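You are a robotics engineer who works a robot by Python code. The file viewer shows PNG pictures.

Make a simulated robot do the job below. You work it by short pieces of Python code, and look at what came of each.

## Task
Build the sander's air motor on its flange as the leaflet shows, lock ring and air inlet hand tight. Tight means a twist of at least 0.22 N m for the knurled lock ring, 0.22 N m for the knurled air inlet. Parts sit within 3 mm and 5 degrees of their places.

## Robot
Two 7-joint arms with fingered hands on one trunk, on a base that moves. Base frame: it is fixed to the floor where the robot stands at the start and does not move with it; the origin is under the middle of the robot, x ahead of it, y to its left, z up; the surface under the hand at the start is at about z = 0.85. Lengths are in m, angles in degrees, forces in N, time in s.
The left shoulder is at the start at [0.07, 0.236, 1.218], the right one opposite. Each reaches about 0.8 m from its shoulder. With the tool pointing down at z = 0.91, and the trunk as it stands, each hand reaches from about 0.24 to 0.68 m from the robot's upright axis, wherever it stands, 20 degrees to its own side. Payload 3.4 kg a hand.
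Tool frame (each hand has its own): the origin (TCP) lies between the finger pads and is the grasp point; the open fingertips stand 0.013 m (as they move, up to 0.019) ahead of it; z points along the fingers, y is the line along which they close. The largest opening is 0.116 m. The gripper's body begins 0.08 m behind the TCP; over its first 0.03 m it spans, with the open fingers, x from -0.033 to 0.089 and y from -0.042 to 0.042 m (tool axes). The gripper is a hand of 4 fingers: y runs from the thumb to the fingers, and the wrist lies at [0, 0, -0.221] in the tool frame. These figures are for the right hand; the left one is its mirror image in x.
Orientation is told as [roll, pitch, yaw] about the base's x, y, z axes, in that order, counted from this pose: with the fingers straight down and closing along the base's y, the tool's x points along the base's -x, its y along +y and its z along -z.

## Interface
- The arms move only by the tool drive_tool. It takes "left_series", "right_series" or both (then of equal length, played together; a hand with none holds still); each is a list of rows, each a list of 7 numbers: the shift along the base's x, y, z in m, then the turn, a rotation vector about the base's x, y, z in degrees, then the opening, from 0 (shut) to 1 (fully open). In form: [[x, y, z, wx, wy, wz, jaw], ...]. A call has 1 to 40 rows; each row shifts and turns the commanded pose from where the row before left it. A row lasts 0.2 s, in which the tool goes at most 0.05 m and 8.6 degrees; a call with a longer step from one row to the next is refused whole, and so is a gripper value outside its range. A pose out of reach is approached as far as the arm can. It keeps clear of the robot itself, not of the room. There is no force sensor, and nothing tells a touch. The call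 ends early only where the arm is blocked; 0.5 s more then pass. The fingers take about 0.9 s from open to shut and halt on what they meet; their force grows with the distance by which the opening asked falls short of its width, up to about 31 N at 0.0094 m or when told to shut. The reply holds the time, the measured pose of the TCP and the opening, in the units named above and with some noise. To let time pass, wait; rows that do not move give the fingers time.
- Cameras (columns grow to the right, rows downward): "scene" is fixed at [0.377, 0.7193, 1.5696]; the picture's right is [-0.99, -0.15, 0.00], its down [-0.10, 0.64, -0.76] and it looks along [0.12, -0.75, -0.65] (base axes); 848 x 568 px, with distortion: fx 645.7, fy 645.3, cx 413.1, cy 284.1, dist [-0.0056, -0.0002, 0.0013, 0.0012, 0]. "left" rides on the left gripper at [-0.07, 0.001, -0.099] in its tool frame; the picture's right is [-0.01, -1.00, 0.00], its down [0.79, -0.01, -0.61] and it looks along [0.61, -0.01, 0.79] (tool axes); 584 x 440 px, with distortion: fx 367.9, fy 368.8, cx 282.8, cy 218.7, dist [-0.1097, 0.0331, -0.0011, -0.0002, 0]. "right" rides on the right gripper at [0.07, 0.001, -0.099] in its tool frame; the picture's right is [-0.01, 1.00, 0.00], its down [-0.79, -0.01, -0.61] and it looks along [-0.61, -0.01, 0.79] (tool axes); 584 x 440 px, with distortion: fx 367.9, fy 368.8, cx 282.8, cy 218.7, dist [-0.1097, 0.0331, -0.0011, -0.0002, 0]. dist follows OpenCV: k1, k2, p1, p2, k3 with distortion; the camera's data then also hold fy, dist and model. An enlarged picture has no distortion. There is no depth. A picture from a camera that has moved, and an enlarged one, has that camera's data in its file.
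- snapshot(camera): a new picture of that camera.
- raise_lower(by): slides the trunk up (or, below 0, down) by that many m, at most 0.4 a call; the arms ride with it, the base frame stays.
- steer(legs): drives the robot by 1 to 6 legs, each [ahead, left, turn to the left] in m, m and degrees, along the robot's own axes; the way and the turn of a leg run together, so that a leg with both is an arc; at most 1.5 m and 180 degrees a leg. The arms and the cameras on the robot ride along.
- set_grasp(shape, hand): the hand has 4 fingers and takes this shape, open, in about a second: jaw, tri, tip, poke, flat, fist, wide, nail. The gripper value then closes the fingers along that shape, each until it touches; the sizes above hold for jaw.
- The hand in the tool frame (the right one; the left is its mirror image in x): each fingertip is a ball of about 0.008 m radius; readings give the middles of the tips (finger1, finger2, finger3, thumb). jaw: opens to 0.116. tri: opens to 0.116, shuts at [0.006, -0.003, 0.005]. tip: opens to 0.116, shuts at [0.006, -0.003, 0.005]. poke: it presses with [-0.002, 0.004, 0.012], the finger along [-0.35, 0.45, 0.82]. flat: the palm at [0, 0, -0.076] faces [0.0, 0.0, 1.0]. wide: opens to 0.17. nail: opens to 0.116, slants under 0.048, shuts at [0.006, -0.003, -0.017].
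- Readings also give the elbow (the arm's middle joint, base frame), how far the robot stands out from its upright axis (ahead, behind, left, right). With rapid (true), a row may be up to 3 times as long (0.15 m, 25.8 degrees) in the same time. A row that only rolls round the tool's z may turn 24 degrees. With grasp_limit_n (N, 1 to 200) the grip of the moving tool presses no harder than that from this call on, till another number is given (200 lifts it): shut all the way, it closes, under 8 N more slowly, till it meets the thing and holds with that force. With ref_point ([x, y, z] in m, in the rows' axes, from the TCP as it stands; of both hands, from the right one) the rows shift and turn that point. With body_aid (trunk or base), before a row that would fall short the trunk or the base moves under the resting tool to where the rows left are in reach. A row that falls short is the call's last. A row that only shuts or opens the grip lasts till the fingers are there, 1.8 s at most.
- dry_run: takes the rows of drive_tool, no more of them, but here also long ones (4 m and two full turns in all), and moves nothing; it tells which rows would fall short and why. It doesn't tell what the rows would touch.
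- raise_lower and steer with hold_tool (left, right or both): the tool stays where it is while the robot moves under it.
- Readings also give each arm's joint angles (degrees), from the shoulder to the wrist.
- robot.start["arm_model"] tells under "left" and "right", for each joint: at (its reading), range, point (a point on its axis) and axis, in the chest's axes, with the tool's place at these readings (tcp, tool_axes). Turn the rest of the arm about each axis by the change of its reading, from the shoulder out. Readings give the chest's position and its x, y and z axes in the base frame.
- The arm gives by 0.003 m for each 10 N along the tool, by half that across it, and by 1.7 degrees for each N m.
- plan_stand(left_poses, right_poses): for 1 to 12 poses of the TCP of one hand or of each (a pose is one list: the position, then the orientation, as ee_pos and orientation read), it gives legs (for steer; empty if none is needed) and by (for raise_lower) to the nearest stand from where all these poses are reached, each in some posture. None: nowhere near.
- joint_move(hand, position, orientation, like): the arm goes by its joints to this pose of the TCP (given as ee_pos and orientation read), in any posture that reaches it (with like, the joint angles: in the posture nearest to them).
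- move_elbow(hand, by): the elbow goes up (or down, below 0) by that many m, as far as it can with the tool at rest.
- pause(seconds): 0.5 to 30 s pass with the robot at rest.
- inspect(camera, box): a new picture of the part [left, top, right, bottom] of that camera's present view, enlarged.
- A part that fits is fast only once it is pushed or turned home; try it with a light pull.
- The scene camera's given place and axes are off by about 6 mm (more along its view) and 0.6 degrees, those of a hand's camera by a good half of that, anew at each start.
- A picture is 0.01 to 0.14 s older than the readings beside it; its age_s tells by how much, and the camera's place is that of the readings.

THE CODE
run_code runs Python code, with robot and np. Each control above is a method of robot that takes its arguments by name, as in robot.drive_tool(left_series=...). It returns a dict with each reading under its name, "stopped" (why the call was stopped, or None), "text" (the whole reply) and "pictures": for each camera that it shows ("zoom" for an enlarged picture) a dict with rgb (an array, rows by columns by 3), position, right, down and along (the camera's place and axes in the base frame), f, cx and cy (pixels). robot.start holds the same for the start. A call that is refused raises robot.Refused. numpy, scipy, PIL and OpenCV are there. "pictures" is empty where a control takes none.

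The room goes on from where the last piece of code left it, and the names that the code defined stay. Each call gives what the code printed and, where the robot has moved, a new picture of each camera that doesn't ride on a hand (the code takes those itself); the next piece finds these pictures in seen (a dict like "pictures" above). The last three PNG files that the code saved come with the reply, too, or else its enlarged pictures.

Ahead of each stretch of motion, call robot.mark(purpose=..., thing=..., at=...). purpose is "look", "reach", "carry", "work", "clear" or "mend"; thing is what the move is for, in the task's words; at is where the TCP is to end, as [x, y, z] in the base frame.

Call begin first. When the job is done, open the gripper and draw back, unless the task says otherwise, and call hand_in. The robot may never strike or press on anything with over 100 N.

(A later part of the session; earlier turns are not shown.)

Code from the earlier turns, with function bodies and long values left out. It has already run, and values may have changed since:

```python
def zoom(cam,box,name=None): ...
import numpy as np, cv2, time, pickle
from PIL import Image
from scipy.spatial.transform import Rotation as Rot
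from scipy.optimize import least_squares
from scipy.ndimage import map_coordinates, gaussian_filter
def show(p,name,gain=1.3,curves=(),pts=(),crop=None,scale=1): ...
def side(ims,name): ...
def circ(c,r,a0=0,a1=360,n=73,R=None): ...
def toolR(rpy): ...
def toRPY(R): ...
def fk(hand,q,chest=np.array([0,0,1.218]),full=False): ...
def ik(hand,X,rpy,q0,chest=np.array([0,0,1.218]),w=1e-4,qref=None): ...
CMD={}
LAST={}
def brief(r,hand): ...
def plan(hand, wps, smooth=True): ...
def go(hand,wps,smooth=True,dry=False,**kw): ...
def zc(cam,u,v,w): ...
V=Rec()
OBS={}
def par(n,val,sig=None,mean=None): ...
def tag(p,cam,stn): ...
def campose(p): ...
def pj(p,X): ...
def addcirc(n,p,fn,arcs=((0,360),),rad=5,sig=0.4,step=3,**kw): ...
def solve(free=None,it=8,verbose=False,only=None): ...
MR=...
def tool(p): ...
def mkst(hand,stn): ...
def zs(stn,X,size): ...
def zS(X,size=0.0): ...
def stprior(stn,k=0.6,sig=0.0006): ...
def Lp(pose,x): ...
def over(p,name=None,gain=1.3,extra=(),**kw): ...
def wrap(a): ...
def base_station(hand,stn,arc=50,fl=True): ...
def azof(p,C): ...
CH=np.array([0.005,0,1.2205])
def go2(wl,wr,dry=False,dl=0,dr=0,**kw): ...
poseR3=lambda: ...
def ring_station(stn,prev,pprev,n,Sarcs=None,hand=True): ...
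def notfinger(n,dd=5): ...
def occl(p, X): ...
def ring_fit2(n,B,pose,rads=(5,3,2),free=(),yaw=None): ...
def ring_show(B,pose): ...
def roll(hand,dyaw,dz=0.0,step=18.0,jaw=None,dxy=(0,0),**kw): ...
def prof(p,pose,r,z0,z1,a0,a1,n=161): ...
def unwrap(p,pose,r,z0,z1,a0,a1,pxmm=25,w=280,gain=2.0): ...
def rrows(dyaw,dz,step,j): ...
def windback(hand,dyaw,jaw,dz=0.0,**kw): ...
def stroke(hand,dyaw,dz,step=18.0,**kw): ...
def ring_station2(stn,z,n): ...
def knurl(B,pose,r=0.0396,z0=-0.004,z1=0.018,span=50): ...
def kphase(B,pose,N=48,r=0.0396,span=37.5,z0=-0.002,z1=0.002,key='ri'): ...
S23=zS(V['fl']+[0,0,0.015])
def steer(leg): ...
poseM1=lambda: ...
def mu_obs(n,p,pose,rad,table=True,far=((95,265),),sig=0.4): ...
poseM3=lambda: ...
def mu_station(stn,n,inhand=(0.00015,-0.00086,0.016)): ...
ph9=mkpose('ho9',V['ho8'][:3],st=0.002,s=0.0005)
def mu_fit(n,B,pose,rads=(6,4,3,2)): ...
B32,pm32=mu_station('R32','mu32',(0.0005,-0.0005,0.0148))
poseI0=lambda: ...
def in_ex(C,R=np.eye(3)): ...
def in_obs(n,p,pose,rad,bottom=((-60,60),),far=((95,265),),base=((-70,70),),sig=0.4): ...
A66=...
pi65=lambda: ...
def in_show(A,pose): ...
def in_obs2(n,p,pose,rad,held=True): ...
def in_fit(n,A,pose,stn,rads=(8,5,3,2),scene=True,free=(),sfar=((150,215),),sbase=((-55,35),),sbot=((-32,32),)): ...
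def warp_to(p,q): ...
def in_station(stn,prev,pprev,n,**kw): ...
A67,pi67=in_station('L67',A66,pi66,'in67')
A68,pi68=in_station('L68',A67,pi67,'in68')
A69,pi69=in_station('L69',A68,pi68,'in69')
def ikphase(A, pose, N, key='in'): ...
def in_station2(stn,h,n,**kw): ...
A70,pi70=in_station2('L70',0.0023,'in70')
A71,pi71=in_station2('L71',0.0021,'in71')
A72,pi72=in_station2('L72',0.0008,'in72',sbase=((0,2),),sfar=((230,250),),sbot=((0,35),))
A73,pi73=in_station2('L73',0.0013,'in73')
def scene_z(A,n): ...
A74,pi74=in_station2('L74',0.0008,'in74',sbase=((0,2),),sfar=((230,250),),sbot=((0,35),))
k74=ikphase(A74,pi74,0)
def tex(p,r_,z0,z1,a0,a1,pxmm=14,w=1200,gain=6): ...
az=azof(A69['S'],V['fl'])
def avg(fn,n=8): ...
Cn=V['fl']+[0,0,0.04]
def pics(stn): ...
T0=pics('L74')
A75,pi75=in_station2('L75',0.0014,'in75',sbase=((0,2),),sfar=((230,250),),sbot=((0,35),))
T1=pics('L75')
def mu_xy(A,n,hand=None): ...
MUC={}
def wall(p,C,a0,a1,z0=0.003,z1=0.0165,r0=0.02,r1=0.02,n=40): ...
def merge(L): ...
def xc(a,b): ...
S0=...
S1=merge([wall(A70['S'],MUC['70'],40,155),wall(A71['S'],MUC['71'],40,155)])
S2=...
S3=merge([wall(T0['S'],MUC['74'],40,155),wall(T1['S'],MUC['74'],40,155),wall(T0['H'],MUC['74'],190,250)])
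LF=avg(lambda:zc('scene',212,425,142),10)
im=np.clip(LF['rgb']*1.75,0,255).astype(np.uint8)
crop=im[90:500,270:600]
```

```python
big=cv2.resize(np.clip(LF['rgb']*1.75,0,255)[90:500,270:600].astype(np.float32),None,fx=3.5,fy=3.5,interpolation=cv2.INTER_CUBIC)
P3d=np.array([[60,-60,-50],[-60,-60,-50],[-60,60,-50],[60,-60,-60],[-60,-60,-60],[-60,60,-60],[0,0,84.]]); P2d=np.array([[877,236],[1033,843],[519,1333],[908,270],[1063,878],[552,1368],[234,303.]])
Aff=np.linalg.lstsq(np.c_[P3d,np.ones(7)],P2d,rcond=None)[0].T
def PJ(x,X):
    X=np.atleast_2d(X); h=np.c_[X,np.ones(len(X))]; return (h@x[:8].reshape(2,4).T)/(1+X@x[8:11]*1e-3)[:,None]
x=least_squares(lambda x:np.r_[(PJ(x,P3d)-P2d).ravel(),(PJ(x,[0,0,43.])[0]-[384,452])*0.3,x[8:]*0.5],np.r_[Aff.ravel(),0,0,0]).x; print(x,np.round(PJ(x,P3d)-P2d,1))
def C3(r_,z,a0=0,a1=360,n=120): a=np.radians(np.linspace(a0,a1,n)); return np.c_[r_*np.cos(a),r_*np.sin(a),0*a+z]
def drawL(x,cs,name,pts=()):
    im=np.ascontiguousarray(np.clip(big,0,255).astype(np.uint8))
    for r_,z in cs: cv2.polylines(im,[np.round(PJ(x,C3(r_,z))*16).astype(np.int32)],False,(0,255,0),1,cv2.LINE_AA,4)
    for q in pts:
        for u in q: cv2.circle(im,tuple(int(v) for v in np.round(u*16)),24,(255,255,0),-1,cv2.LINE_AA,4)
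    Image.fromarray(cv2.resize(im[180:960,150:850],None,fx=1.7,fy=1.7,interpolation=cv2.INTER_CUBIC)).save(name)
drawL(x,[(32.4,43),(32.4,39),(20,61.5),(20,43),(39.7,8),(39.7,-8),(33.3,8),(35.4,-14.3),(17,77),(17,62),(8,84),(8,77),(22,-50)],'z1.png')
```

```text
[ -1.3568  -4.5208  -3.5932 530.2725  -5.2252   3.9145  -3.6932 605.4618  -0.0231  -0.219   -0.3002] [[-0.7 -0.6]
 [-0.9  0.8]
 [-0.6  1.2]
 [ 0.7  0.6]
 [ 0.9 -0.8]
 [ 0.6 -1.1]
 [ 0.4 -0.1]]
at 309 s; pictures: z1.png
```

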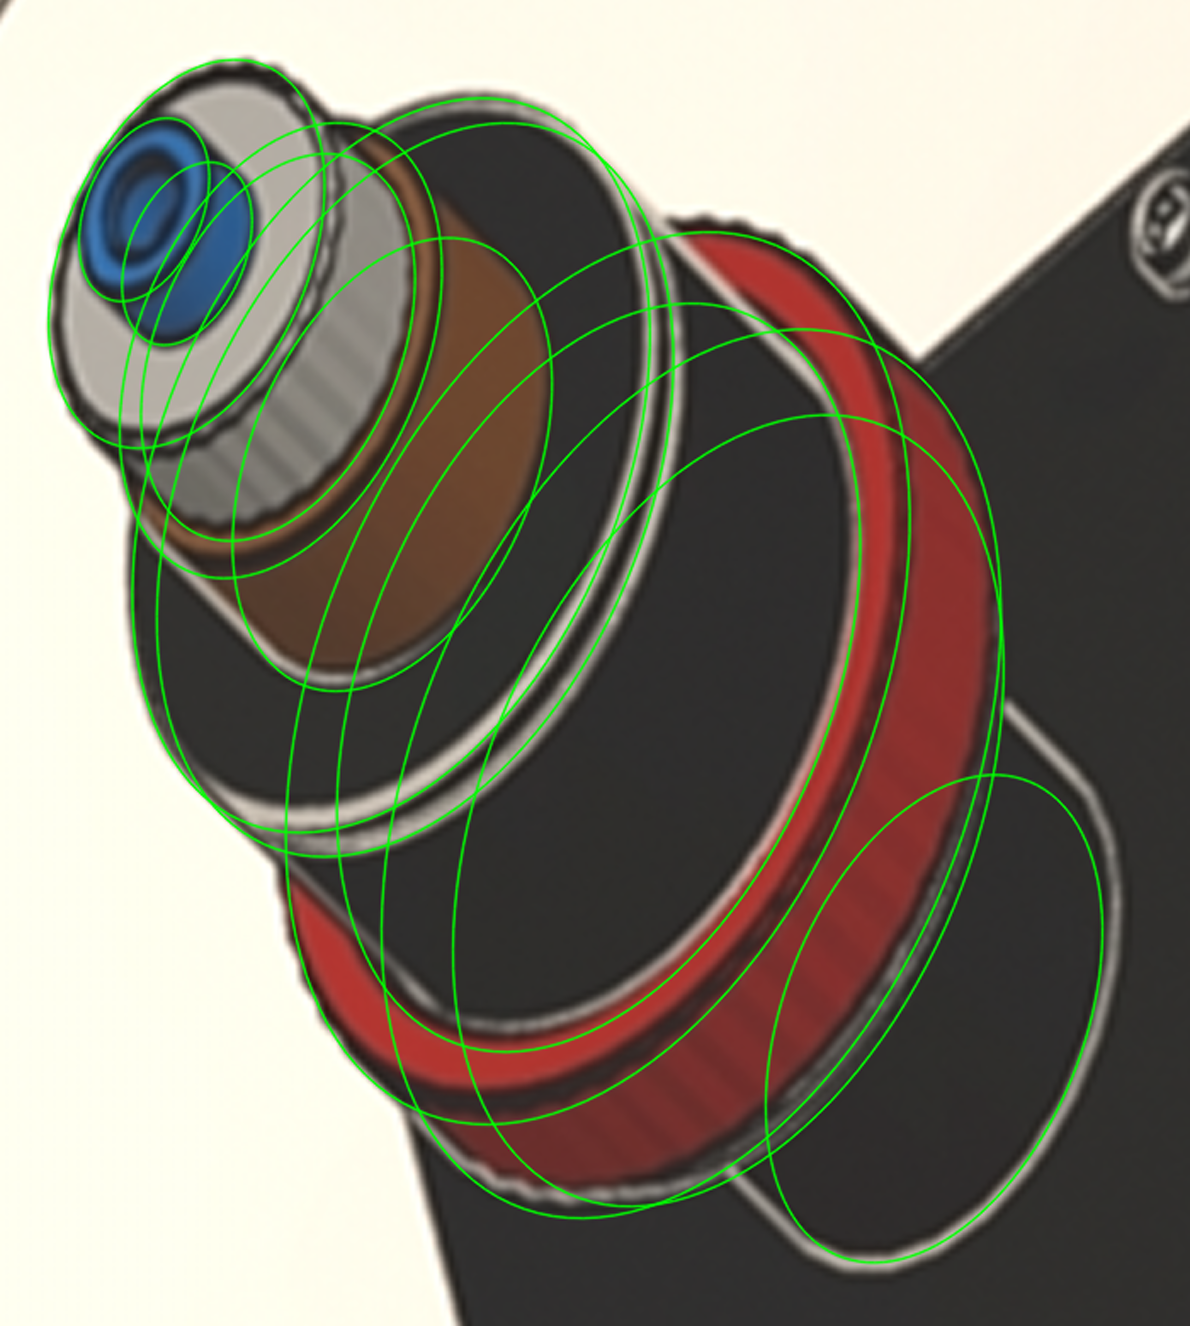

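```python
G=gaussian_filter(big,(1.5,1.5,0))
def ridge(x,r_,z,arcs,pol,rad,ch=(1,1,1),step=3):
    out=[]
    for a0,a1 in arcs:
        n=int((a1-a0)/step)+1; U=PJ(x,C3(r_,z,a0,a1,n)); T_=PJ(x,C3(r_,z,a0+.1,a1+.1,n))-U; N_=np.c_[-T_[:,1],T_[:,0]]; N_/=np.linalg.norm(N_,axis=1)[:,None]
        s=np.arange(-rad,rad+.01,0.25)
        for u,nn in zip(U,N_):
            q=u+s[:,None]*nn; v=pol*sum(c_*map_coordinates(G[...,k_],[q[:,1],q[:,0]],order=1) for k_,c_ in enumerate(ch)); j=int(np.argmax(v))
            if 1<j<len(s)-2: out.append(q[j])
    return np.array(out)
def cres(x,r_,z,pts):
    M=np.vstack([x[:8].reshape(2,4),np.r_[x[8:11]*1e-3,1]]); H_=np.c_[M[:,0],M[:,1],M[:,2]*z+M[:,3]]; Hi=np.linalg.inv(H_); q=np.c_[pts,np.ones(len(pts))]@Hi.T; xy=q[:,:2]/q[:,2:]; rho=np.linalg.norm(xy,axis=1); n=xy/rho[:,None]
    gr=(n@Hi[:2,:2]-rho[:,None]*Hi[2,:2])/q[:,2:]; return (rho-r_)/np.linalg.norm(gr,axis=1)
U=PJ(x,C3(30,0,0,360,361)); d_=PJ(x,[0,0,-30.])[0]-PJ(x,[0,0,0.])[0]; 
ctr=PJ(x,[0,0,0.])[0]; J=np.c_[PJ(x,[1,0,0.])[0]-ctr,PJ(x,[0,1,0.])[0]-ctr]; v_=np.linalg.solve(J,d_); an=np.degrees(np.arctan2(v_[1],v_[0])); print('near side',an,'mm radial per mm height',np.linalg.norm(v_)/30)
A_=lambda a,b:(an+a,an+b)
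# name: radius, height, arcs, polarity, free radius, free height
FE={'htop':[32.2,42.9,[A_(-75,70),A_(100,128)],1,(1,1,1)],'seam':[32.2,39.0,[A_(-60,60)],1,(1,1,1)],'post':[23,-50,[A_(-75,75)],1,(1,1,1)],
    'mtop':[19.8,61.5,[A_(-70,70)],-1,(1,0,0)],'rtop':[39.5,9.5,[A_(-80,80),A_(92,112),A_(-112,-92)],-1,(1,0,0)],'rbot':[39.5,-6.5,[A_(-78,-38),A_(38,62)],1,(0,1,1)],'rin':[33.3,9.5,[A_(-65,65)],1,(0,1,1)],
    'ktop':[16.2,77.5,[A_(-80,80),A_(100,140),A_(-140,-100)],-1,(1,1,1)],'btop':[6.2,84.5,[A_(0,357)],1,(0,1,1)],'bbot':[8,77.5,[A_(-75,75)],-1,(1,1,1)],'kbot':[16.8,63,[A_(-70,70)],-1,(1,1,1)]}
keys=list(FE); y=np.r_[x,np.array([[FE[k_][0],FE[k_][1]] for k_ in keys]).ravel()]; y0=y.copy()
sg={'htop':(0.2,0.15),'seam':(0.2,0.3),'post':(2,0.2),'mtop':(0.2,0.4)}
for rad in(9,6,4):
    PT={k_:ridge(y,y[11+2*i],y[12+2*i],FE[k_][2],FE[k_][3],rad if k_ not in('htop','seam') else min(rad,7),FE[k_][4]) for i,k_ in enumerate(keys)}
    def f(y):
        o=[(PJ(y,P3d[:6])-P2d[:6]).ravel()/1.5,y[8:11]*2]
        for i,k_ in enumerate(keys):
            s_=sg.get(k_,(0.35,5)); o+= [cres(y,y[11+2*i],y[12+2*i],PT[k_])/1.5*np.sqrt(10/len(PT[k_])),[(y[11+2*i]-y0[11+2*i])/s_[0],(y[12+2*i]-y0[12+2*i])/s_[1]]]
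        return np.concatenate(o)
    s=least_squares(f,y,loss='soft_l1'); y=s.x
sd=np.sqrt(np.diag(np.linalg.inv(s.jac.T@s.jac)))
for i,k_ in enumerate(keys): print(k_,'r %.2f z %.2f  (sd %.2f %.2f) n%d rms %.2f'%(y[11+2*i],y[12+2*i],sd[11+2*i],sd[12+2*i],len(PT[k_]),np.std(cres(y,y[11+2*i],y[12+2*i],PT[k_]))))
drawL(y,[(y[11+2*i],y[12+2*i]) for i in range(len(keys))],'z1.png',pts=list(PT.values()))
```

```text
near side -155.84102424964658 mm radial per mm height 1.1232492930574562
htop r 32.19 z 42.91  (sd 0.17 0.14) n49 rms 0.31
seam r 32.37 z 38.68  (sd 0.24 0.31) n41 rms 0.58
post r 23.58 z -49.58  (sd 0.28 0.37) n51 rms 0.99
mtop r 19.78 z 61.79  (sd 0.17 0.34) n47 rms 0.33
rtop r 39.35 z 8.62  (sd 0.18 0.25) n64 rms 1.07
rbot r 39.33 z -7.74  (sd 0.26 0.49) n16 rms 1.49
rin r 32.92 z 8.71  (sd 0.37 0.46) n44 rms 0.91
ktop r 16.18 z 76.20  (sd 0.16 0.58) n82 rms 0.68
btop r 6.12 z 83.94  (sd 0.10 0.68) n120 rms 0.55
bbot r 7.88 z 76.75  (sd 0.22 0.61) n51 rms 0.51
kbot r 17.13 z 62.67  (sd 0.29 0.50) n47 rms 0.71
at 309 s; pictures: z1.png
```

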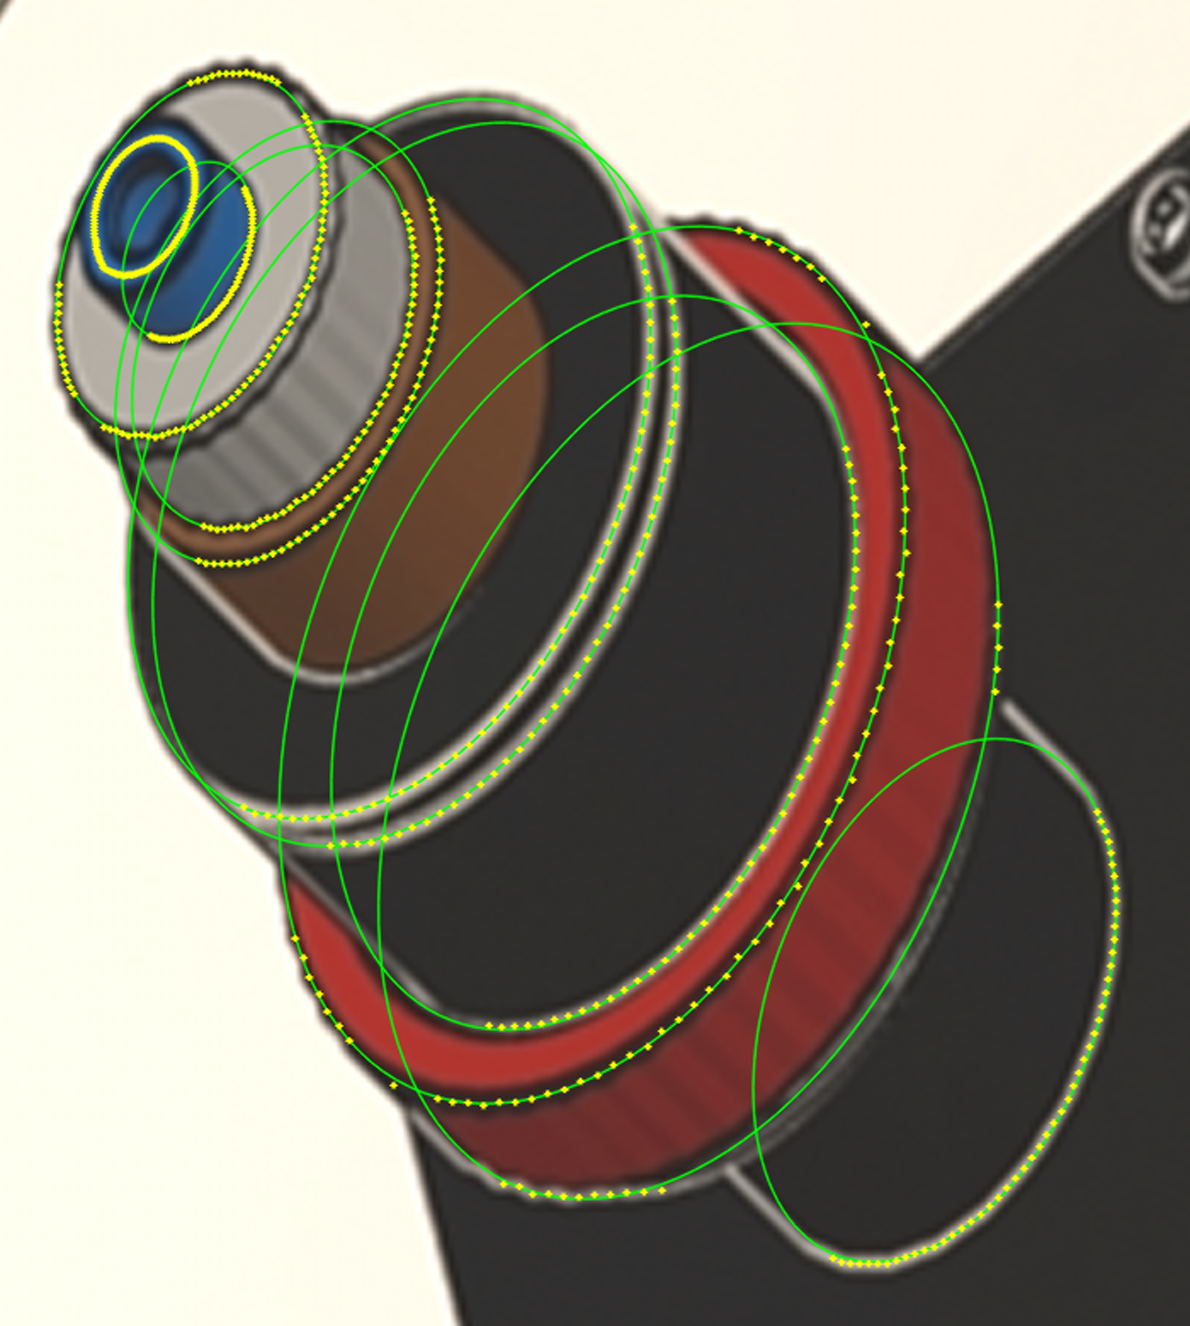

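```python
def unL(r_,z0,z1,a0,a1,pxmm=22,w=520,gain=1.0):
    n=int((z1-z0)*pxmm)+1; zs_=np.linspace(z1,z0,n); a=np.radians(np.linspace(a0,a1,w))
    Q=np.stack([np.tile(r_*np.cos(a),(n,1)),np.tile(r_*np.sin(a),(n,1)),np.tile(zs_[:,None],(1,w))],-1).reshape(-1,3); q=PJ(y,Q).reshape(n,w,2).astype(np.float32)
    im=np.ascontiguousarray(np.clip(cv2.remap(big,q[...,0],q[...,1],cv2.INTER_CUBIC)*gain,0,255).astype(np.uint8))
    for z in range(int(np.ceil(z0)),int(z1)+1):
        yy=int(round((z1-z)*pxmm)); cv2.line(im,(0,yy),(14,yy),(0,255,0),1); cv2.putText(im,str(z),(16,yy+4),0,0.4,(0,255,255),1)
    return im
side([unL(35.4,-20,16,an-60,an+60,gain=1.6),unL(39.6,-20,16,an-60,an+60,gain=1.6),unwrap(S23,ph9,0.0396,-0.020,0.016,az-60,az+60,pxmm=22,w=520,gain=1.8)],'z1.png')
print(y[8:11], 'leaflet elevation',np.degrees(np.arctan(1/1.123)), 'scene',np.degrees(np.arctan2(campose(S23)[0][2]-0.90,np.linalg.norm(campose(S23)[0][:2]-V['fl'][:2])-0.038)))
```

```text
[ 0.0405 -0.4714 -0.2527] leaflet elevation 41.68416794614719 scene 42.12903614118483
at 309 s; pictures: z1.png
```

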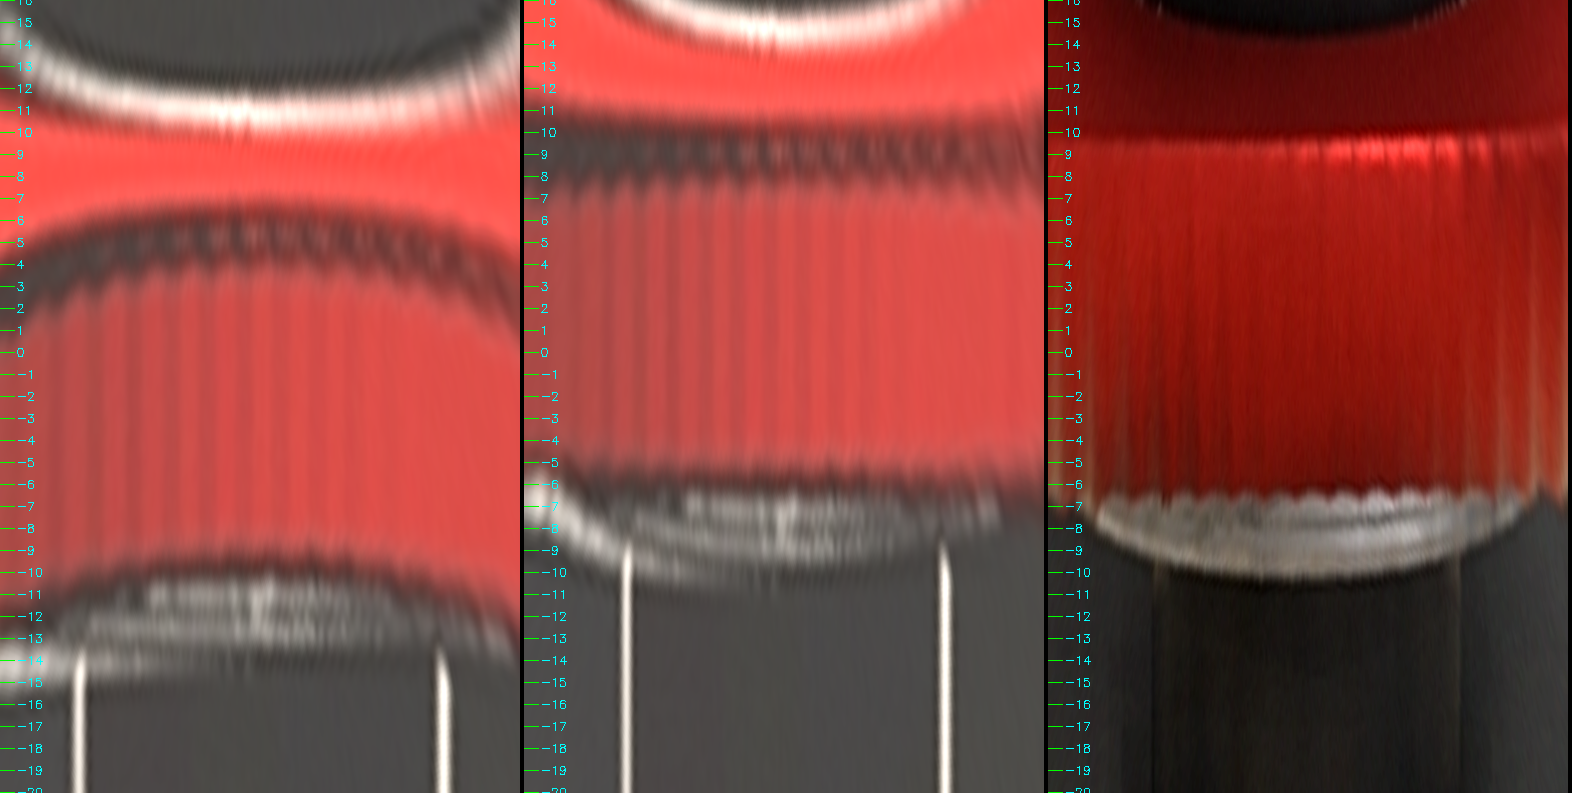

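```python
r=windback('left',332,0.30,dz=0.0004)
A76,pi76=in_station2('L76',0.0014,'in76'); scene_z(A76,'sz76'); k76=ikphase(A76,pi76,0); T2=dict(S=avg(lambda:zS(Cn),4))
rows=[[0,0,0,0,0,0,0.0],[0,0,-0.0022,0,0,0,0.0]]+rrows(-325,-0.0012,17,0.0)
r=robot.drive_tool(left_series=rows,grasp_limit_n=16); CMD['left'][0]=CMD['left'][0]+[0,0,-0.0034]; CMD['left'][1]=CMD['left'][1]+[0,0,-325]; CMD['left'][2]=0.0; brief(r,'left')
A77,pi77=in_station2('L77',0.0003,'in77',sbase=((0,2),),sfar=((230,250),),sbot=((0,35),)); in_show(A77,pi77); T3=dict(S=avg(lambda:zS(Cn),4))
def mu_turn(Ta,Tb):
    Ca,da=mu_xy(Ta,'mxa'); Cb,db=mu_xy(Tb,'mxb'); print('muffler offset',np.round(da,2),np.round(db,2),'turn',xc(wall(Ta['S'],Ca,40,155),wall(Tb['S'],Cb,40,155)))
mu_turn(T1,T2); mu_turn(T2,T3)
k77=ikphase(A77,pi77,0)
side([k76,k77,unwrap(A74['S'],ph9,0.017,0.055,0.075,az-5,az+50,pxmm=14,w=400,gain=2.0),unwrap(A77['S'],ph9,0.017,0.055,0.075,az-5,az+50,pxmm=14,w=400,gain=2.0)],'z2.png')
```

```text
t 313.9 stop None left pos [0.4654, -0.0629, 0.987] ori [-0.2, 0.1, -177.1] gap 0.0351 q [84.9, 1.7, -85.3, 74.3, -96.5, 93.0, 164.9]
   cmd [ 0.4685 -0.0627  0.9871] [  0.   0. 183.] 0.3 meas-cmd mm [-3.1 -0.2 -0.1] tips [[-0.0187, 0.0257, 0.0055], [0.0193, 0.0261, 0.0054], [0.0188, -0.0257, 0.0052], [-0.0176, -0.0271, 0.0045]]
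bs_L76_1:n25 -0.04/0.18; bs_L76_3:n25 -0.06/0.08

tool-cmd [-0.54 -2.02  0.52]
in76_H_t:n34 -0.47/0.47; in76_H_f:n26 -0.19/0.21; in76_H_tn:n23 -0.32/0.32; in76_H_i:n17 -0.52/0.52; in76_H_k:n18 -0.15/0.63; in76_St:n13 +0.16/0.26; in76_Sf:n17 +0.25/0.63; in76_Si:n17 -0.05/0.61; in76_Sb:n31 -0.43/0.43
knob bottom - neck top [-0.09 -0.11  1.36] tilt [-0.28  0.61] sd [0.07 0.09 0.04 4.84 3.43] in tool [-0.31  0.35 13.38] tool-cmd [-0.5  -2.05  0.49] rpy [  -0.23    0.11 -177.14]
sz76 [-0.27  1.36]  sz76_St:n32 +0.10/0.20; sz76_Sf:n30 +0.47/0.47; sz76_Sb:n64 -0.49/0.49
frame noise 1.0820230702867768; t 320.4 stop None left pos [0.4668, -0.0653, 0.9845] ori [0.2, 0.2, -142.1] gap 0.0115 q [88.7, 1.9, -90.6, 74.3, -91.4, 88.9, -159.9]
   cmd [ 0.4685 -0.0627  0.9837] [   0.    0. -142.] 0.0 meas-cmd mm [-1.7 -2.6  0.8] tips [[-0.019, 0.011, 0.0027], [0.0195, 0.0116, 0.0034], [0.0196, -0.0121, 0.0031], [-0.0188, -0.0095, 0.0038]]
bs_L77_0:n13 -0.15/0.15; bs_L77_1:n14 +0.03/0.05; bs_L77_2:n23 -0.17/0.27; bs_L77_3:n23 +0.00/0.05

tool-cmd [-0.07 -2.2   1.21]
in77_H_t:n34 -0.02/0.23; in77_H_f:n26 +0.06/0.26; in77_H_tn:n21 -0.20/0.20; in77_H_i:n17 -0.58/0.58; in77_H_k:n17 -0.11/0.74; in77_St:n4 -1.28/1.28; in77_Sb:n17 -0.68/0.68
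knob bottom - neck top [-0.21 -0.1   0.01] tilt [-0.14  0.75] sd [0.1  0.1  0.08 4.92 4.3 ] in tool [-0.5  -0.39 12.06] tool-cmd [-0.32 -2.37  1.22] rpy [   0.13    0.26 -142.13]
frame noise 1.0822631512818601; muffler offset [-0.71 -0.42] [-0.76 -0.4 ] turn [(0.0, np.float64(1.45)), (-99.0, np.float64(0.33)), (-55.0, np.float64(0.33)), (-87.5, np.float64(0.27))]
muffler offset [-0.76 -0.4 ] [-0.72 -0.37] turn [(-3.0, np.float64(1.13)), (-65.0, np.float64(0.29)), (84.5, np.float64(0.26)), (53.0, np.float64(0.23))]
at 320 s; pictures: scene, z1.png, z2.png
```

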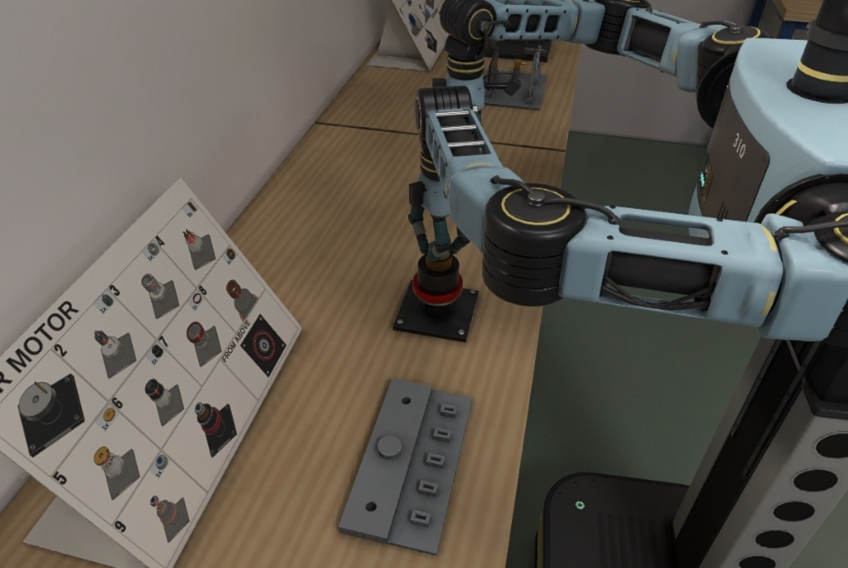

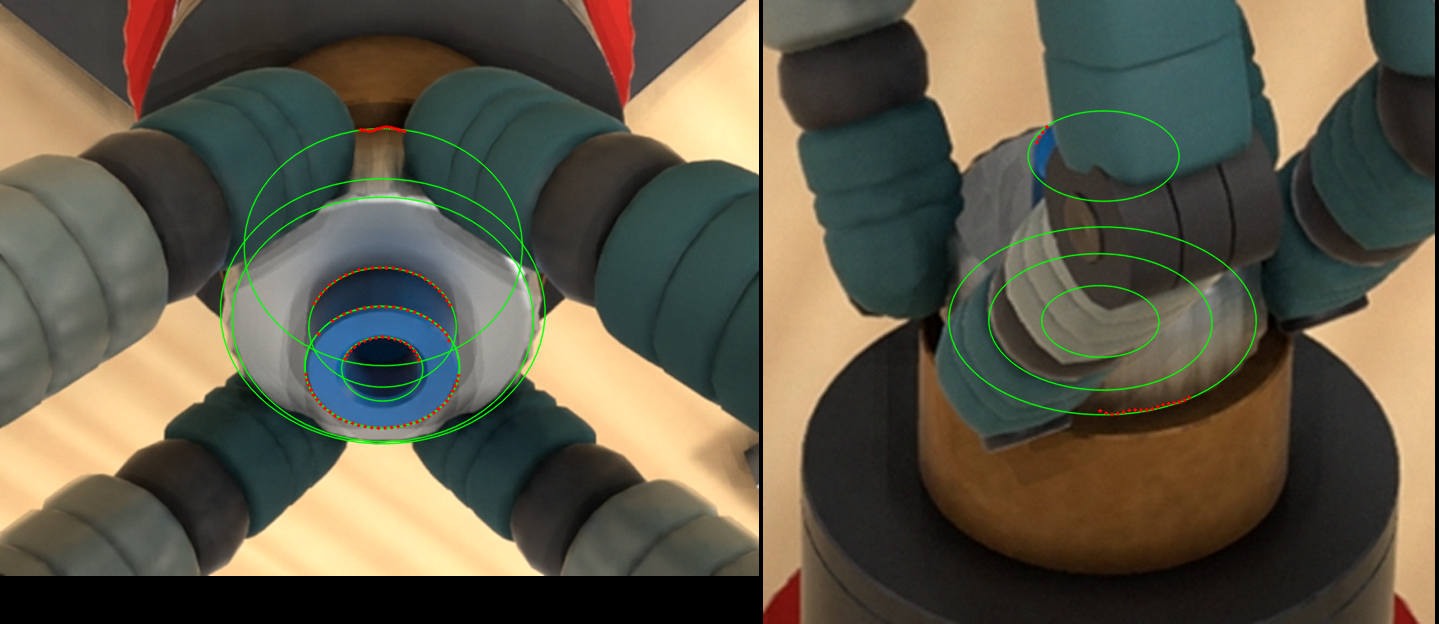

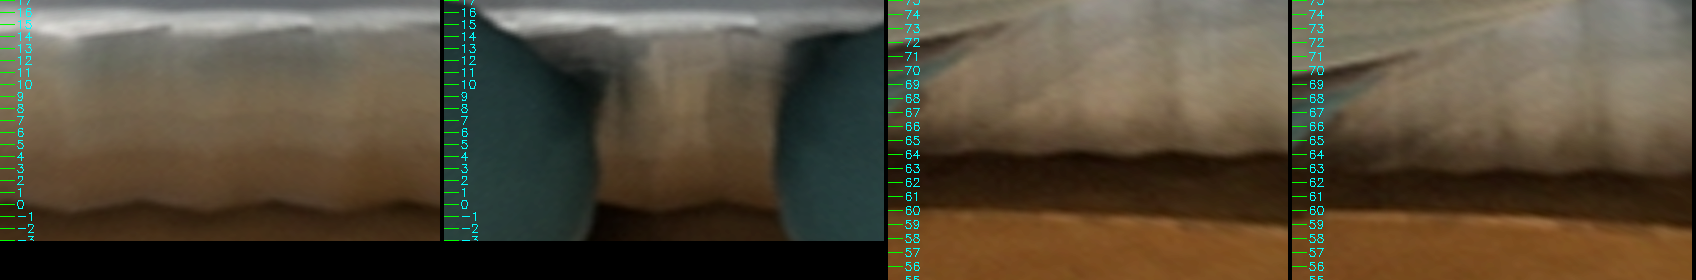

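```python
r=windback('left',262,0.30,dz=0.0021)
def lag(stn):
    b,A=base_station('left',stn,fl=False); X,Rt=tool(A['fl']); A['in']=zs(stn,X+Rt@[0,0,0.006],0.085)
    yv=toRPY(Rt)[2]; yr=toRPY(A['fl']['R']@MR['left'].T)[2]; print('yaw lag: picture %.2f, reading %.2f, %.2f'%(wrap(yv-CMD['left'][1][2]),wrap(yr-CMD['left'][1][2]),wrap(LAST['left_orientation'][2]-CMD['left'][1][2]))); return A
A78=lag('L78'); T4=dict(S=avg(lambda:zS(Cn),4))
rows=[[0,0,0,0,0,0,0.0],[0,0,-0.0025,0,0,0,0.0],[0,0,-0.0025,0,0,0,0.0]]+rrows(-70,-0.0003,12,0.0)
r=robot.drive_tool(left_series=rows,grasp_limit_n=24); CMD['left'][0]=CMD['left'][0]+[0,0,-0.0053]; CMD['left'][1]=CMD['left'][1]+[0,0,-70]; CMD['left'][2]=0.0; brief(r,'left')
A79,pi79=in_station2('L79',-0.0002,'in79',sbase=((0,2),),sfar=((230,250),),sbot=((0,35),)); in_show(A79,pi79); T5=dict(S=avg(lambda:zS(Cn),4))
mu_turn(T3,T4); mu_turn(T4,T5)
```

```text
t 324.8 stop None left pos [0.4662, -0.064, 0.9865] ori [0.1, -0.1, 120.0] gap 0.0351 q [88.3, 1.9, -88.5, 74.3, -92.1, 90.8, 102.1]
   cmd [ 0.4685 -0.0627  0.9858] [  0.   0. 120.] 0.3 meas-cmd mm [-2.3 -1.3  0.7] tips [[-0.0192, 0.0246, 0.0051], [0.0194, 0.0257, 0.005], [0.0192, -0.0261, 0.0042], [-0.0192, -0.0259, 0.0048]]
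bs_L78_0:n15 -0.02/0.08; bs_L78_2:n26 +0.01/0.25; bs_L78_3:n6 -0.07/0.07

tool-cmd [-0.49 -2.63  1.18]
yaw lag: picture 0.00, reading 0.00, 0.00
frame noise 1.0811794942494064; t 328.4 stop None left pos [0.4659, -0.0642, 0.9814] ori [-0.1, 0.0, 49.9] gap 0.0076 q [88.4, 2.0, -89.5, 74.3, -91.8, 89.7, 32.0]
   cmd [ 0.4685 -0.0627  0.9805] [ 0.  0. 50.] 0.0 meas-cmd mm [-2.6 -1.5  0.9] tips [[-0.0192, 0.0047, 0.0005], [0.019, 0.0019, 0.0004], [0.0181, -0.0069, 0.0006], [-0.0218, -0.003, -0.0005]]
bs_L79_0:n6 -0.04/0.07; bs_L79_2:n17 -0.18/0.21; bs_L79_3:n11 -0.04/0.05

tool-cmd [-1.95 -1.56  2.42]
in79_H_t:n34 +0.83/0.83; in79_H_f:n22 +1.09/1.09; in79_H_tn:n22 -0.30/0.30; in79_H_i:n17 -0.81/0.81; in79_St:n4 -0.75/0.75; in79_Si:n15 -0.07/0.27; in79_Sb:n17 -0.10/0.25
knob bottom - neck top [ 0.72 -0.47 -0.26] tilt [0.28 0.39] sd [0.1  0.11 0.07 4.93 5.09] in tool [-0.76 -1.62  9.85] tool-cmd [-1.68 -2.27  1.94] rpy [ 0.06  0.04 49.99]
frame noise 1.0828186718400965; muffler offset [-0.72 -0.37] [-0.72 -0.5 ] turn [(0.0, np.float64(1.92)), (100.5, np.float64(0.45)), (-35.0, np.float64(0.32)), (-69.5, np.float64(0.3))]
muffler offset [-0.72 -0.5 ] [ 0.74 -0.5 ] turn [(-56.5, np.float64(1.24)), (-22.5, np.float64(0.35)), (8.5, np.float64(0.33)), (32.0, np.float64(0.25))]
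at 328 s; pictures: scene, z1.png
```

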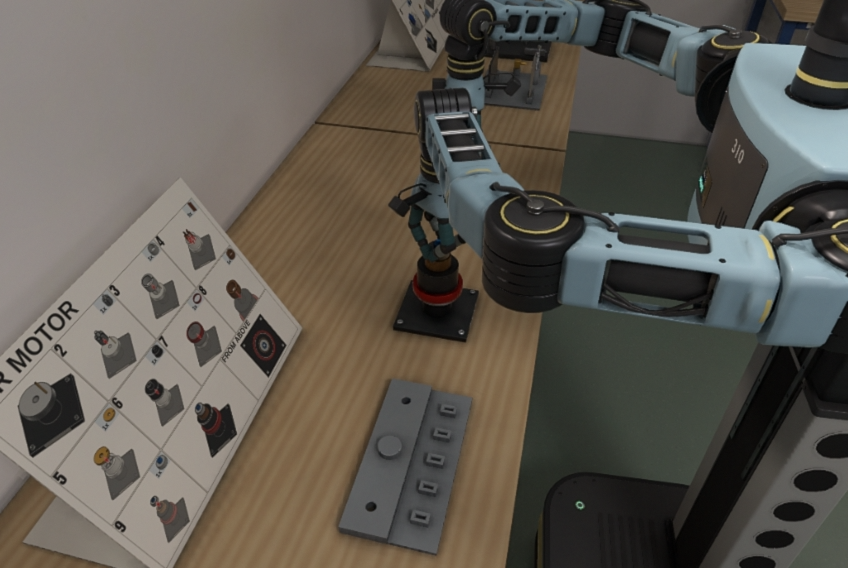

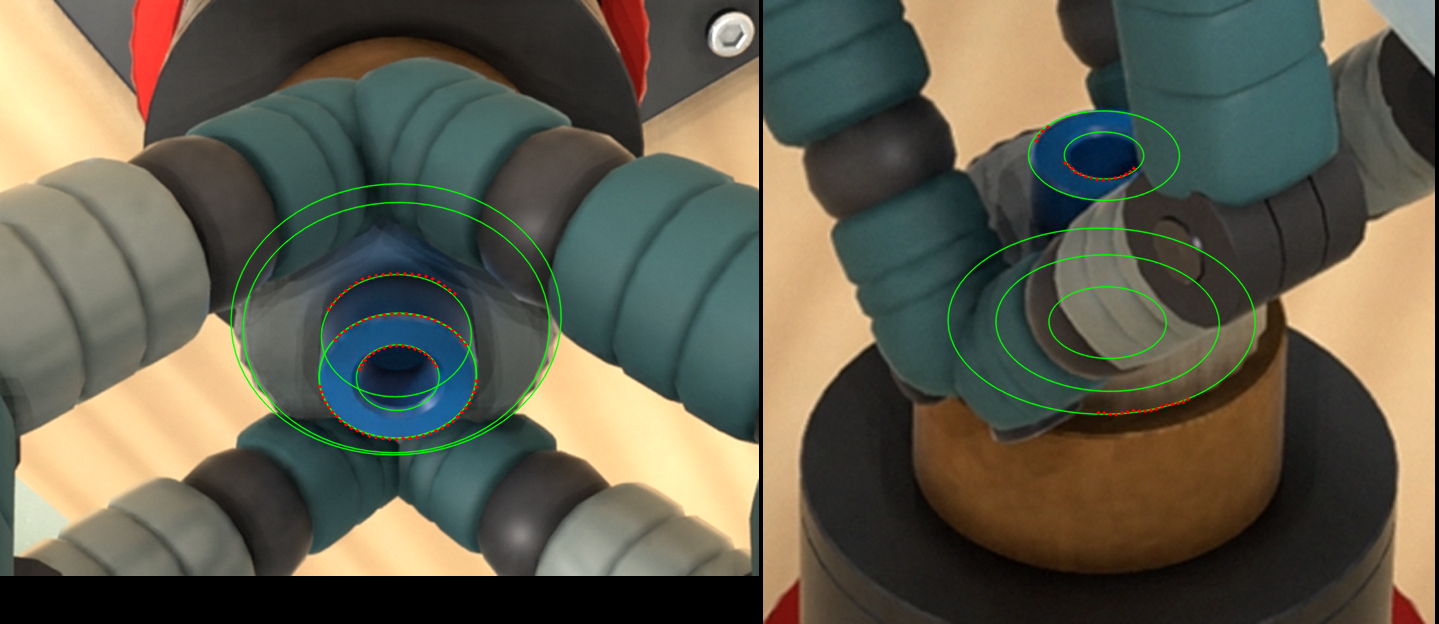

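```python
bR=mkst('right','R33'); X,Rt=tool(bR); print(X,CMD['right'][0],LAST['right_joint angles'])
Pp=np.r_[V['ho9'][:2],0.9455]; qR=np.array(LAST['right_joint angles'],float)
for al in(45,55,65):
    o_=[0,-72,al]; R_=toolR(o_); T_=Pp-R_@[-0.019,0,0.0045]; h_=np.array([np.cos(np.radians(al)),np.sin(np.radians(al)),0]); pre=T_-0.06*h_+[0,0,0.012]
    q,e=ik('right',T_,o_,qR,chest=CH); _,_,P_,_=fk('right',q,chest=CH,full=True); print(al,np.round(T_,4),np.round(q),round(e*1e3,1),'elbow',np.round(P_[3],3),'wrist',np.round(P_[5],3))
    W=[(pre-0.035*h_+[0,0,0.025],[0,-64,al-4],1.0,0.03,8.0),(pre,o_,1.0,0.02)]
    t=go('right',W+[(T_,None,None,0.015)],dry=True)
```

```text
[ 0.4596 -0.299   1.0311] [ 0.46 -0.3   1.03] [77.9, 64.3, -68.6, 106.2, -92.2, 101.6, 123.1]
45 [ 0.4607 -0.0722  0.9288] [   1.   51.  -39.  123. -155.   16.  104.] 0.0 elbow [ 0.099 -0.437  1.034] wrist [ 0.312 -0.221  0.997]
18 rows: right hand would fall short: row 7, 8, 9, 10 (row 7: joint 4 at its end (1 is at the shoulder); short by 0.008 m and 3.0 degrees; another posture of the arm reaches the last pose; with body_aid the robot looks for a place from which the rows are in reach)
55 [ 0.4621 -0.0733  0.9288] [  31.   63.  -69.  117. -128.    2.   90.] 0.0 elbow [ 0.158 -0.468  1.099] wrist [ 0.341 -0.246  0.997]
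18 rows: every row is in reach
65 [ 0.4636 -0.0742  0.9288] [  7.  48. -33. 110. -77.  32.  26.] 0.0 elbow [ 0.12  -0.43   1.031] wrist [ 0.375 -0.265  0.997]
19 rows: every row is in reach
at 328 s; pictures: scene
```

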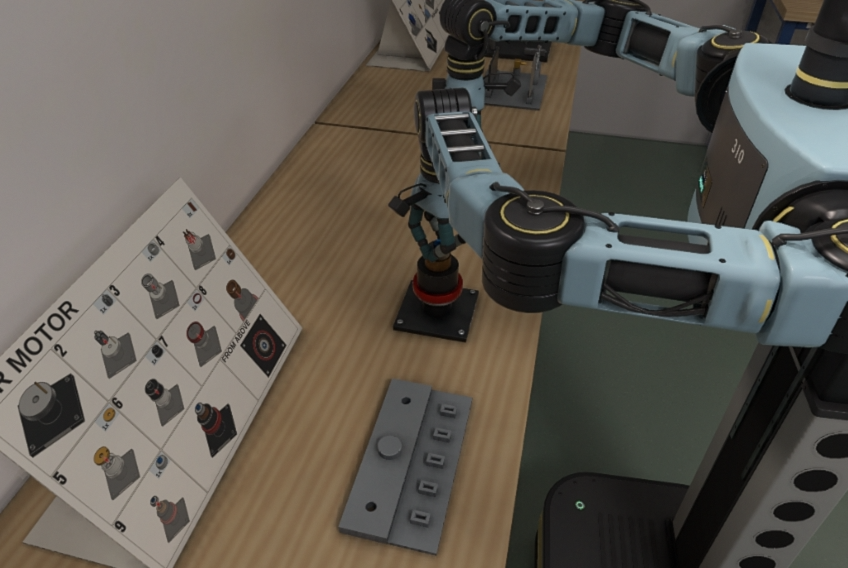

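```python
al=75; oH=[0,-72,al]; RH=toolR(oH); TH=Pp-RH@[-0.019,0,0.0045]; hH=np.array([np.cos(np.radians(al)),np.sin(np.radians(al)),0]); pre=TH-0.058*hH+[0,0,0.010]
WR=[(pre-0.035*hH+[0,0,0.022],[0,-65,al-5],1.0,0.03,8.0),(pre,oH,1.0,0.02)]
cL=CMD['left'][0].copy(); WL=[(cL+[0,0,0.002],None,0.16,0.003),(cL+[0,0,0.005],None,0.30,0.003),(None,[0,0,105],None,0.01,7.0)]
q,e=ik('right',TH,oH,qR,chest=CH); print(np.round(q),e)
rows,_=plan('right',WR+[(TH,None,None,0.015)]); X=CMD['right'][0].copy(); R_=toolR(CMD['right'][1])
body=np.array([[x_,y_,z_] for x_,ys,zz in((-0.033,0.074,(0.013,-0.04)),(0.033,0.074,(0.013,-0.04)),(-0.033,0.042,(-0.076,-0.15)),(0.033,0.042,(-0.076,-0.15)),(-0.053,0.016,(-0.088,-0.135)),(0.094,0.02,(-0.083,-0.125)),(0.05,0.05,(-0.17,-0.27)),(-0.05,0.05,(-0.17,-0.27))) for y_ in(-ys,0,ys) for z_ in zz if not(y_==0 and ys>0.07)])
for w in rows:
    X=X+w[:3]; R_=Rot.from_rotvec(w[3:6],degrees=True).as_matrix()@R_; Q=X+body@R_.T; rr=np.linalg.norm(Q[:,:2]-Pp[:2],axis=1); hi=Q[:,2]>0.972
    print('z min %.3f  radial min above 0.972: %.3f (z %.3f)'%(Q[:,2].min(),rr[hi].min(),Q[hi][np.argmin(rr[hi]),2]),end=' | ')
print(); go2(WL,WR,dry=True); t=go('right',WR+[(TH,None,None,0.015)],dry=True); print(t[:900])
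```

```text
[ 11.  43. -30. 102. -72.  48.  17.] 6.343130924878276e-06
z min 1.015  radial min above 0.972: 0.154 (z 1.016) | z min 1.008  radial min above 0.972: 0.143 (z 1.014) | z min 0.999  radial min above 0.972: 0.130 (z 1.012) | z min 0.990  radial min above 0.972: 0.118 (z 1.009) | z min 0.982  radial min above 0.972: 0.108 (z 1.007) | z min 0.973  radial min above 0.972: 0.100 (z 1.004) | z min 0.966  radial min above 0.972: 0.095 (z 1.002) | z min 0.958  radial min above 0.972: 0.091 (z 0.999) | z min 0.950  radial min above 0.972: 0.090 (z 0.997) | z min 0.943  radial min above 0.972: 0.091 (z 0.994) | z min 0.937  radial min above 0.972: 0.094 (z 0.991) | z min 0.924  radial min above 0.972: 0.098 (z 0.988) | z min 0.907  radial min above 0.972: 0.097 (z 0.982) | z min 0.890  radial min above 0.972: 0.092 (z 0.974) | z min 0.878  radial min above 0.972: 0.120 (z 0.984) | z min 0.872  radial min above 0.972: 0.110 (z 0.980) | z min 0.870  radial min above 0.972: 0.100 (z 0.978) | z min 0.868  radial min above 0.972: 0.087 (z 0.986) | z min 0.866  radial min above 0.972: 0.076 (z 0.984) | z min 0.865  radial min above 0.972: 0.072 (z 0.984) | 
16 rows: every row is in reach
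left fingertips at the last pose, as now bent (base frame): [[0.457, -0.047, 0.985], [0.469, -0.083, 0.985], [0.477, -0.081, 0.985], [0.464, -0.043, 0.986]]
right fingertips at the last pose, as now bent (base frame): [[0.396, -0.117, 0.919], [0.399, -0.106, 0.956], [0.503, -0.134, 0.955], [0.501, -0.145, 0.919]]
20 rows: every row is in reach
every row is in reach
right fingertips at the last pose, as now bent (base frame): [[0.411, -0.061, 0.909], [0.415, -0.049, 0.945], [0.519, -0.078, 0.945], [0.516, -0.089, 0.909]]
at 328 s; pictures: scene
```

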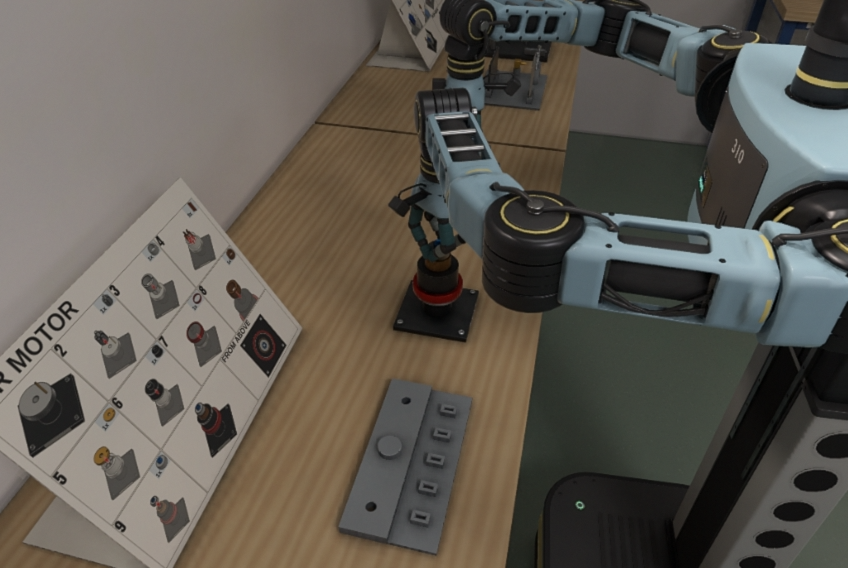

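```python
oH=[0,-69,al]; RH=toolR(oH); TH=Pp-RH@[-0.019,0,0.0045]; pre=TH-0.058*hH+[0,0,0.012]
WR=[(pre-0.045*hH+[0,0,0.024],[0,-62,al-5],1.0,0.03,8.0),(pre,oH,1.0,0.02)]
go2(WL,WR,dry=True); t=go('right',WR+[(TH,None,None,0.015)],dry=True)
if t.startswith('every'):
    robot.mark(purpose='reach',thing='housing',at=[float(v) for v in TH])
    r=go2(WL,WR)
    b=mkst('right','R34'); stprior('R34',0.0,0.002); F34=tag(zoom('right',[0,0,584,440]),'right','R34'); Z34=zs('R34',V['fl']+[0,0,0.03],0.17); S34=zS(V['fl']+[0,-0.04,0.03],0.3)
    ex=[circ(Lp(ph9,[0,0,h]),r_) for h,r_ in((0.043,0.0324),(0.0089,0.0397),(-0.0069,0.0397),(0.0615,0.02),(0.0625,0.017),(0.0768,0.017))]
    side([over(Z34,gain=1.8,extra=ex,scale=1.5),over(S34,gain=1.6)],'z1.png')
```

```text
16 rows: every row is in reach
left fingertips at the last pose, as now bent (base frame): [[0.457, -0.047, 0.985], [0.469, -0.083, 0.985], [0.477, -0.081, 0.985], [0.464, -0.043, 0.986]]
right fingertips at the last pose, as now bent (base frame): [[0.396, -0.119, 0.922], [0.399, -0.106, 0.958], [0.503, -0.135, 0.958], [0.5, -0.147, 0.922]]
20 rows: every row is in reach
t 332.1 stop None left pos [0.466, -0.0655, 0.9867] ori [0.0, 0.1, 104.8] gap 0.0353 q [88.5, 2.0, -89.0, 74.4, -91.8, 90.2, 87.0]
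   cmd [ 0.4685 -0.0627  0.9855] [  0.   0. 105.] 0.3 meas-cmd mm [-2.5 -2.8  1.2] tips [[-0.019, 0.0261, 0.0051], [0.0193, 0.0257, 0.0049], [0.0186, -0.0263, 0.0041], [-0.0184, -0.0263, 0.0055]]
t 332.1 stop None right pos [0.4491, -0.1301, 0.9417] ori [0.3, -69.2, 74.6] gap 0.115 q [42.9, 70.9, -71.1, 108.0, -30.9, 33.8, -4.8]
   cmd [ 0.45   -0.1317  0.9414] [  0. -69.  75.] 1.0 meas-cmd mm [-0.9  1.6  0.3] tips [[0.018, 0.0656, 0.0046], [-0.0191, 0.0659, 0.0036], [-0.0193, -0.0661, 0.0037], [0.0189, -0.0664, 0.0051]]
at 332 s; pictures: scene, z1.png
```

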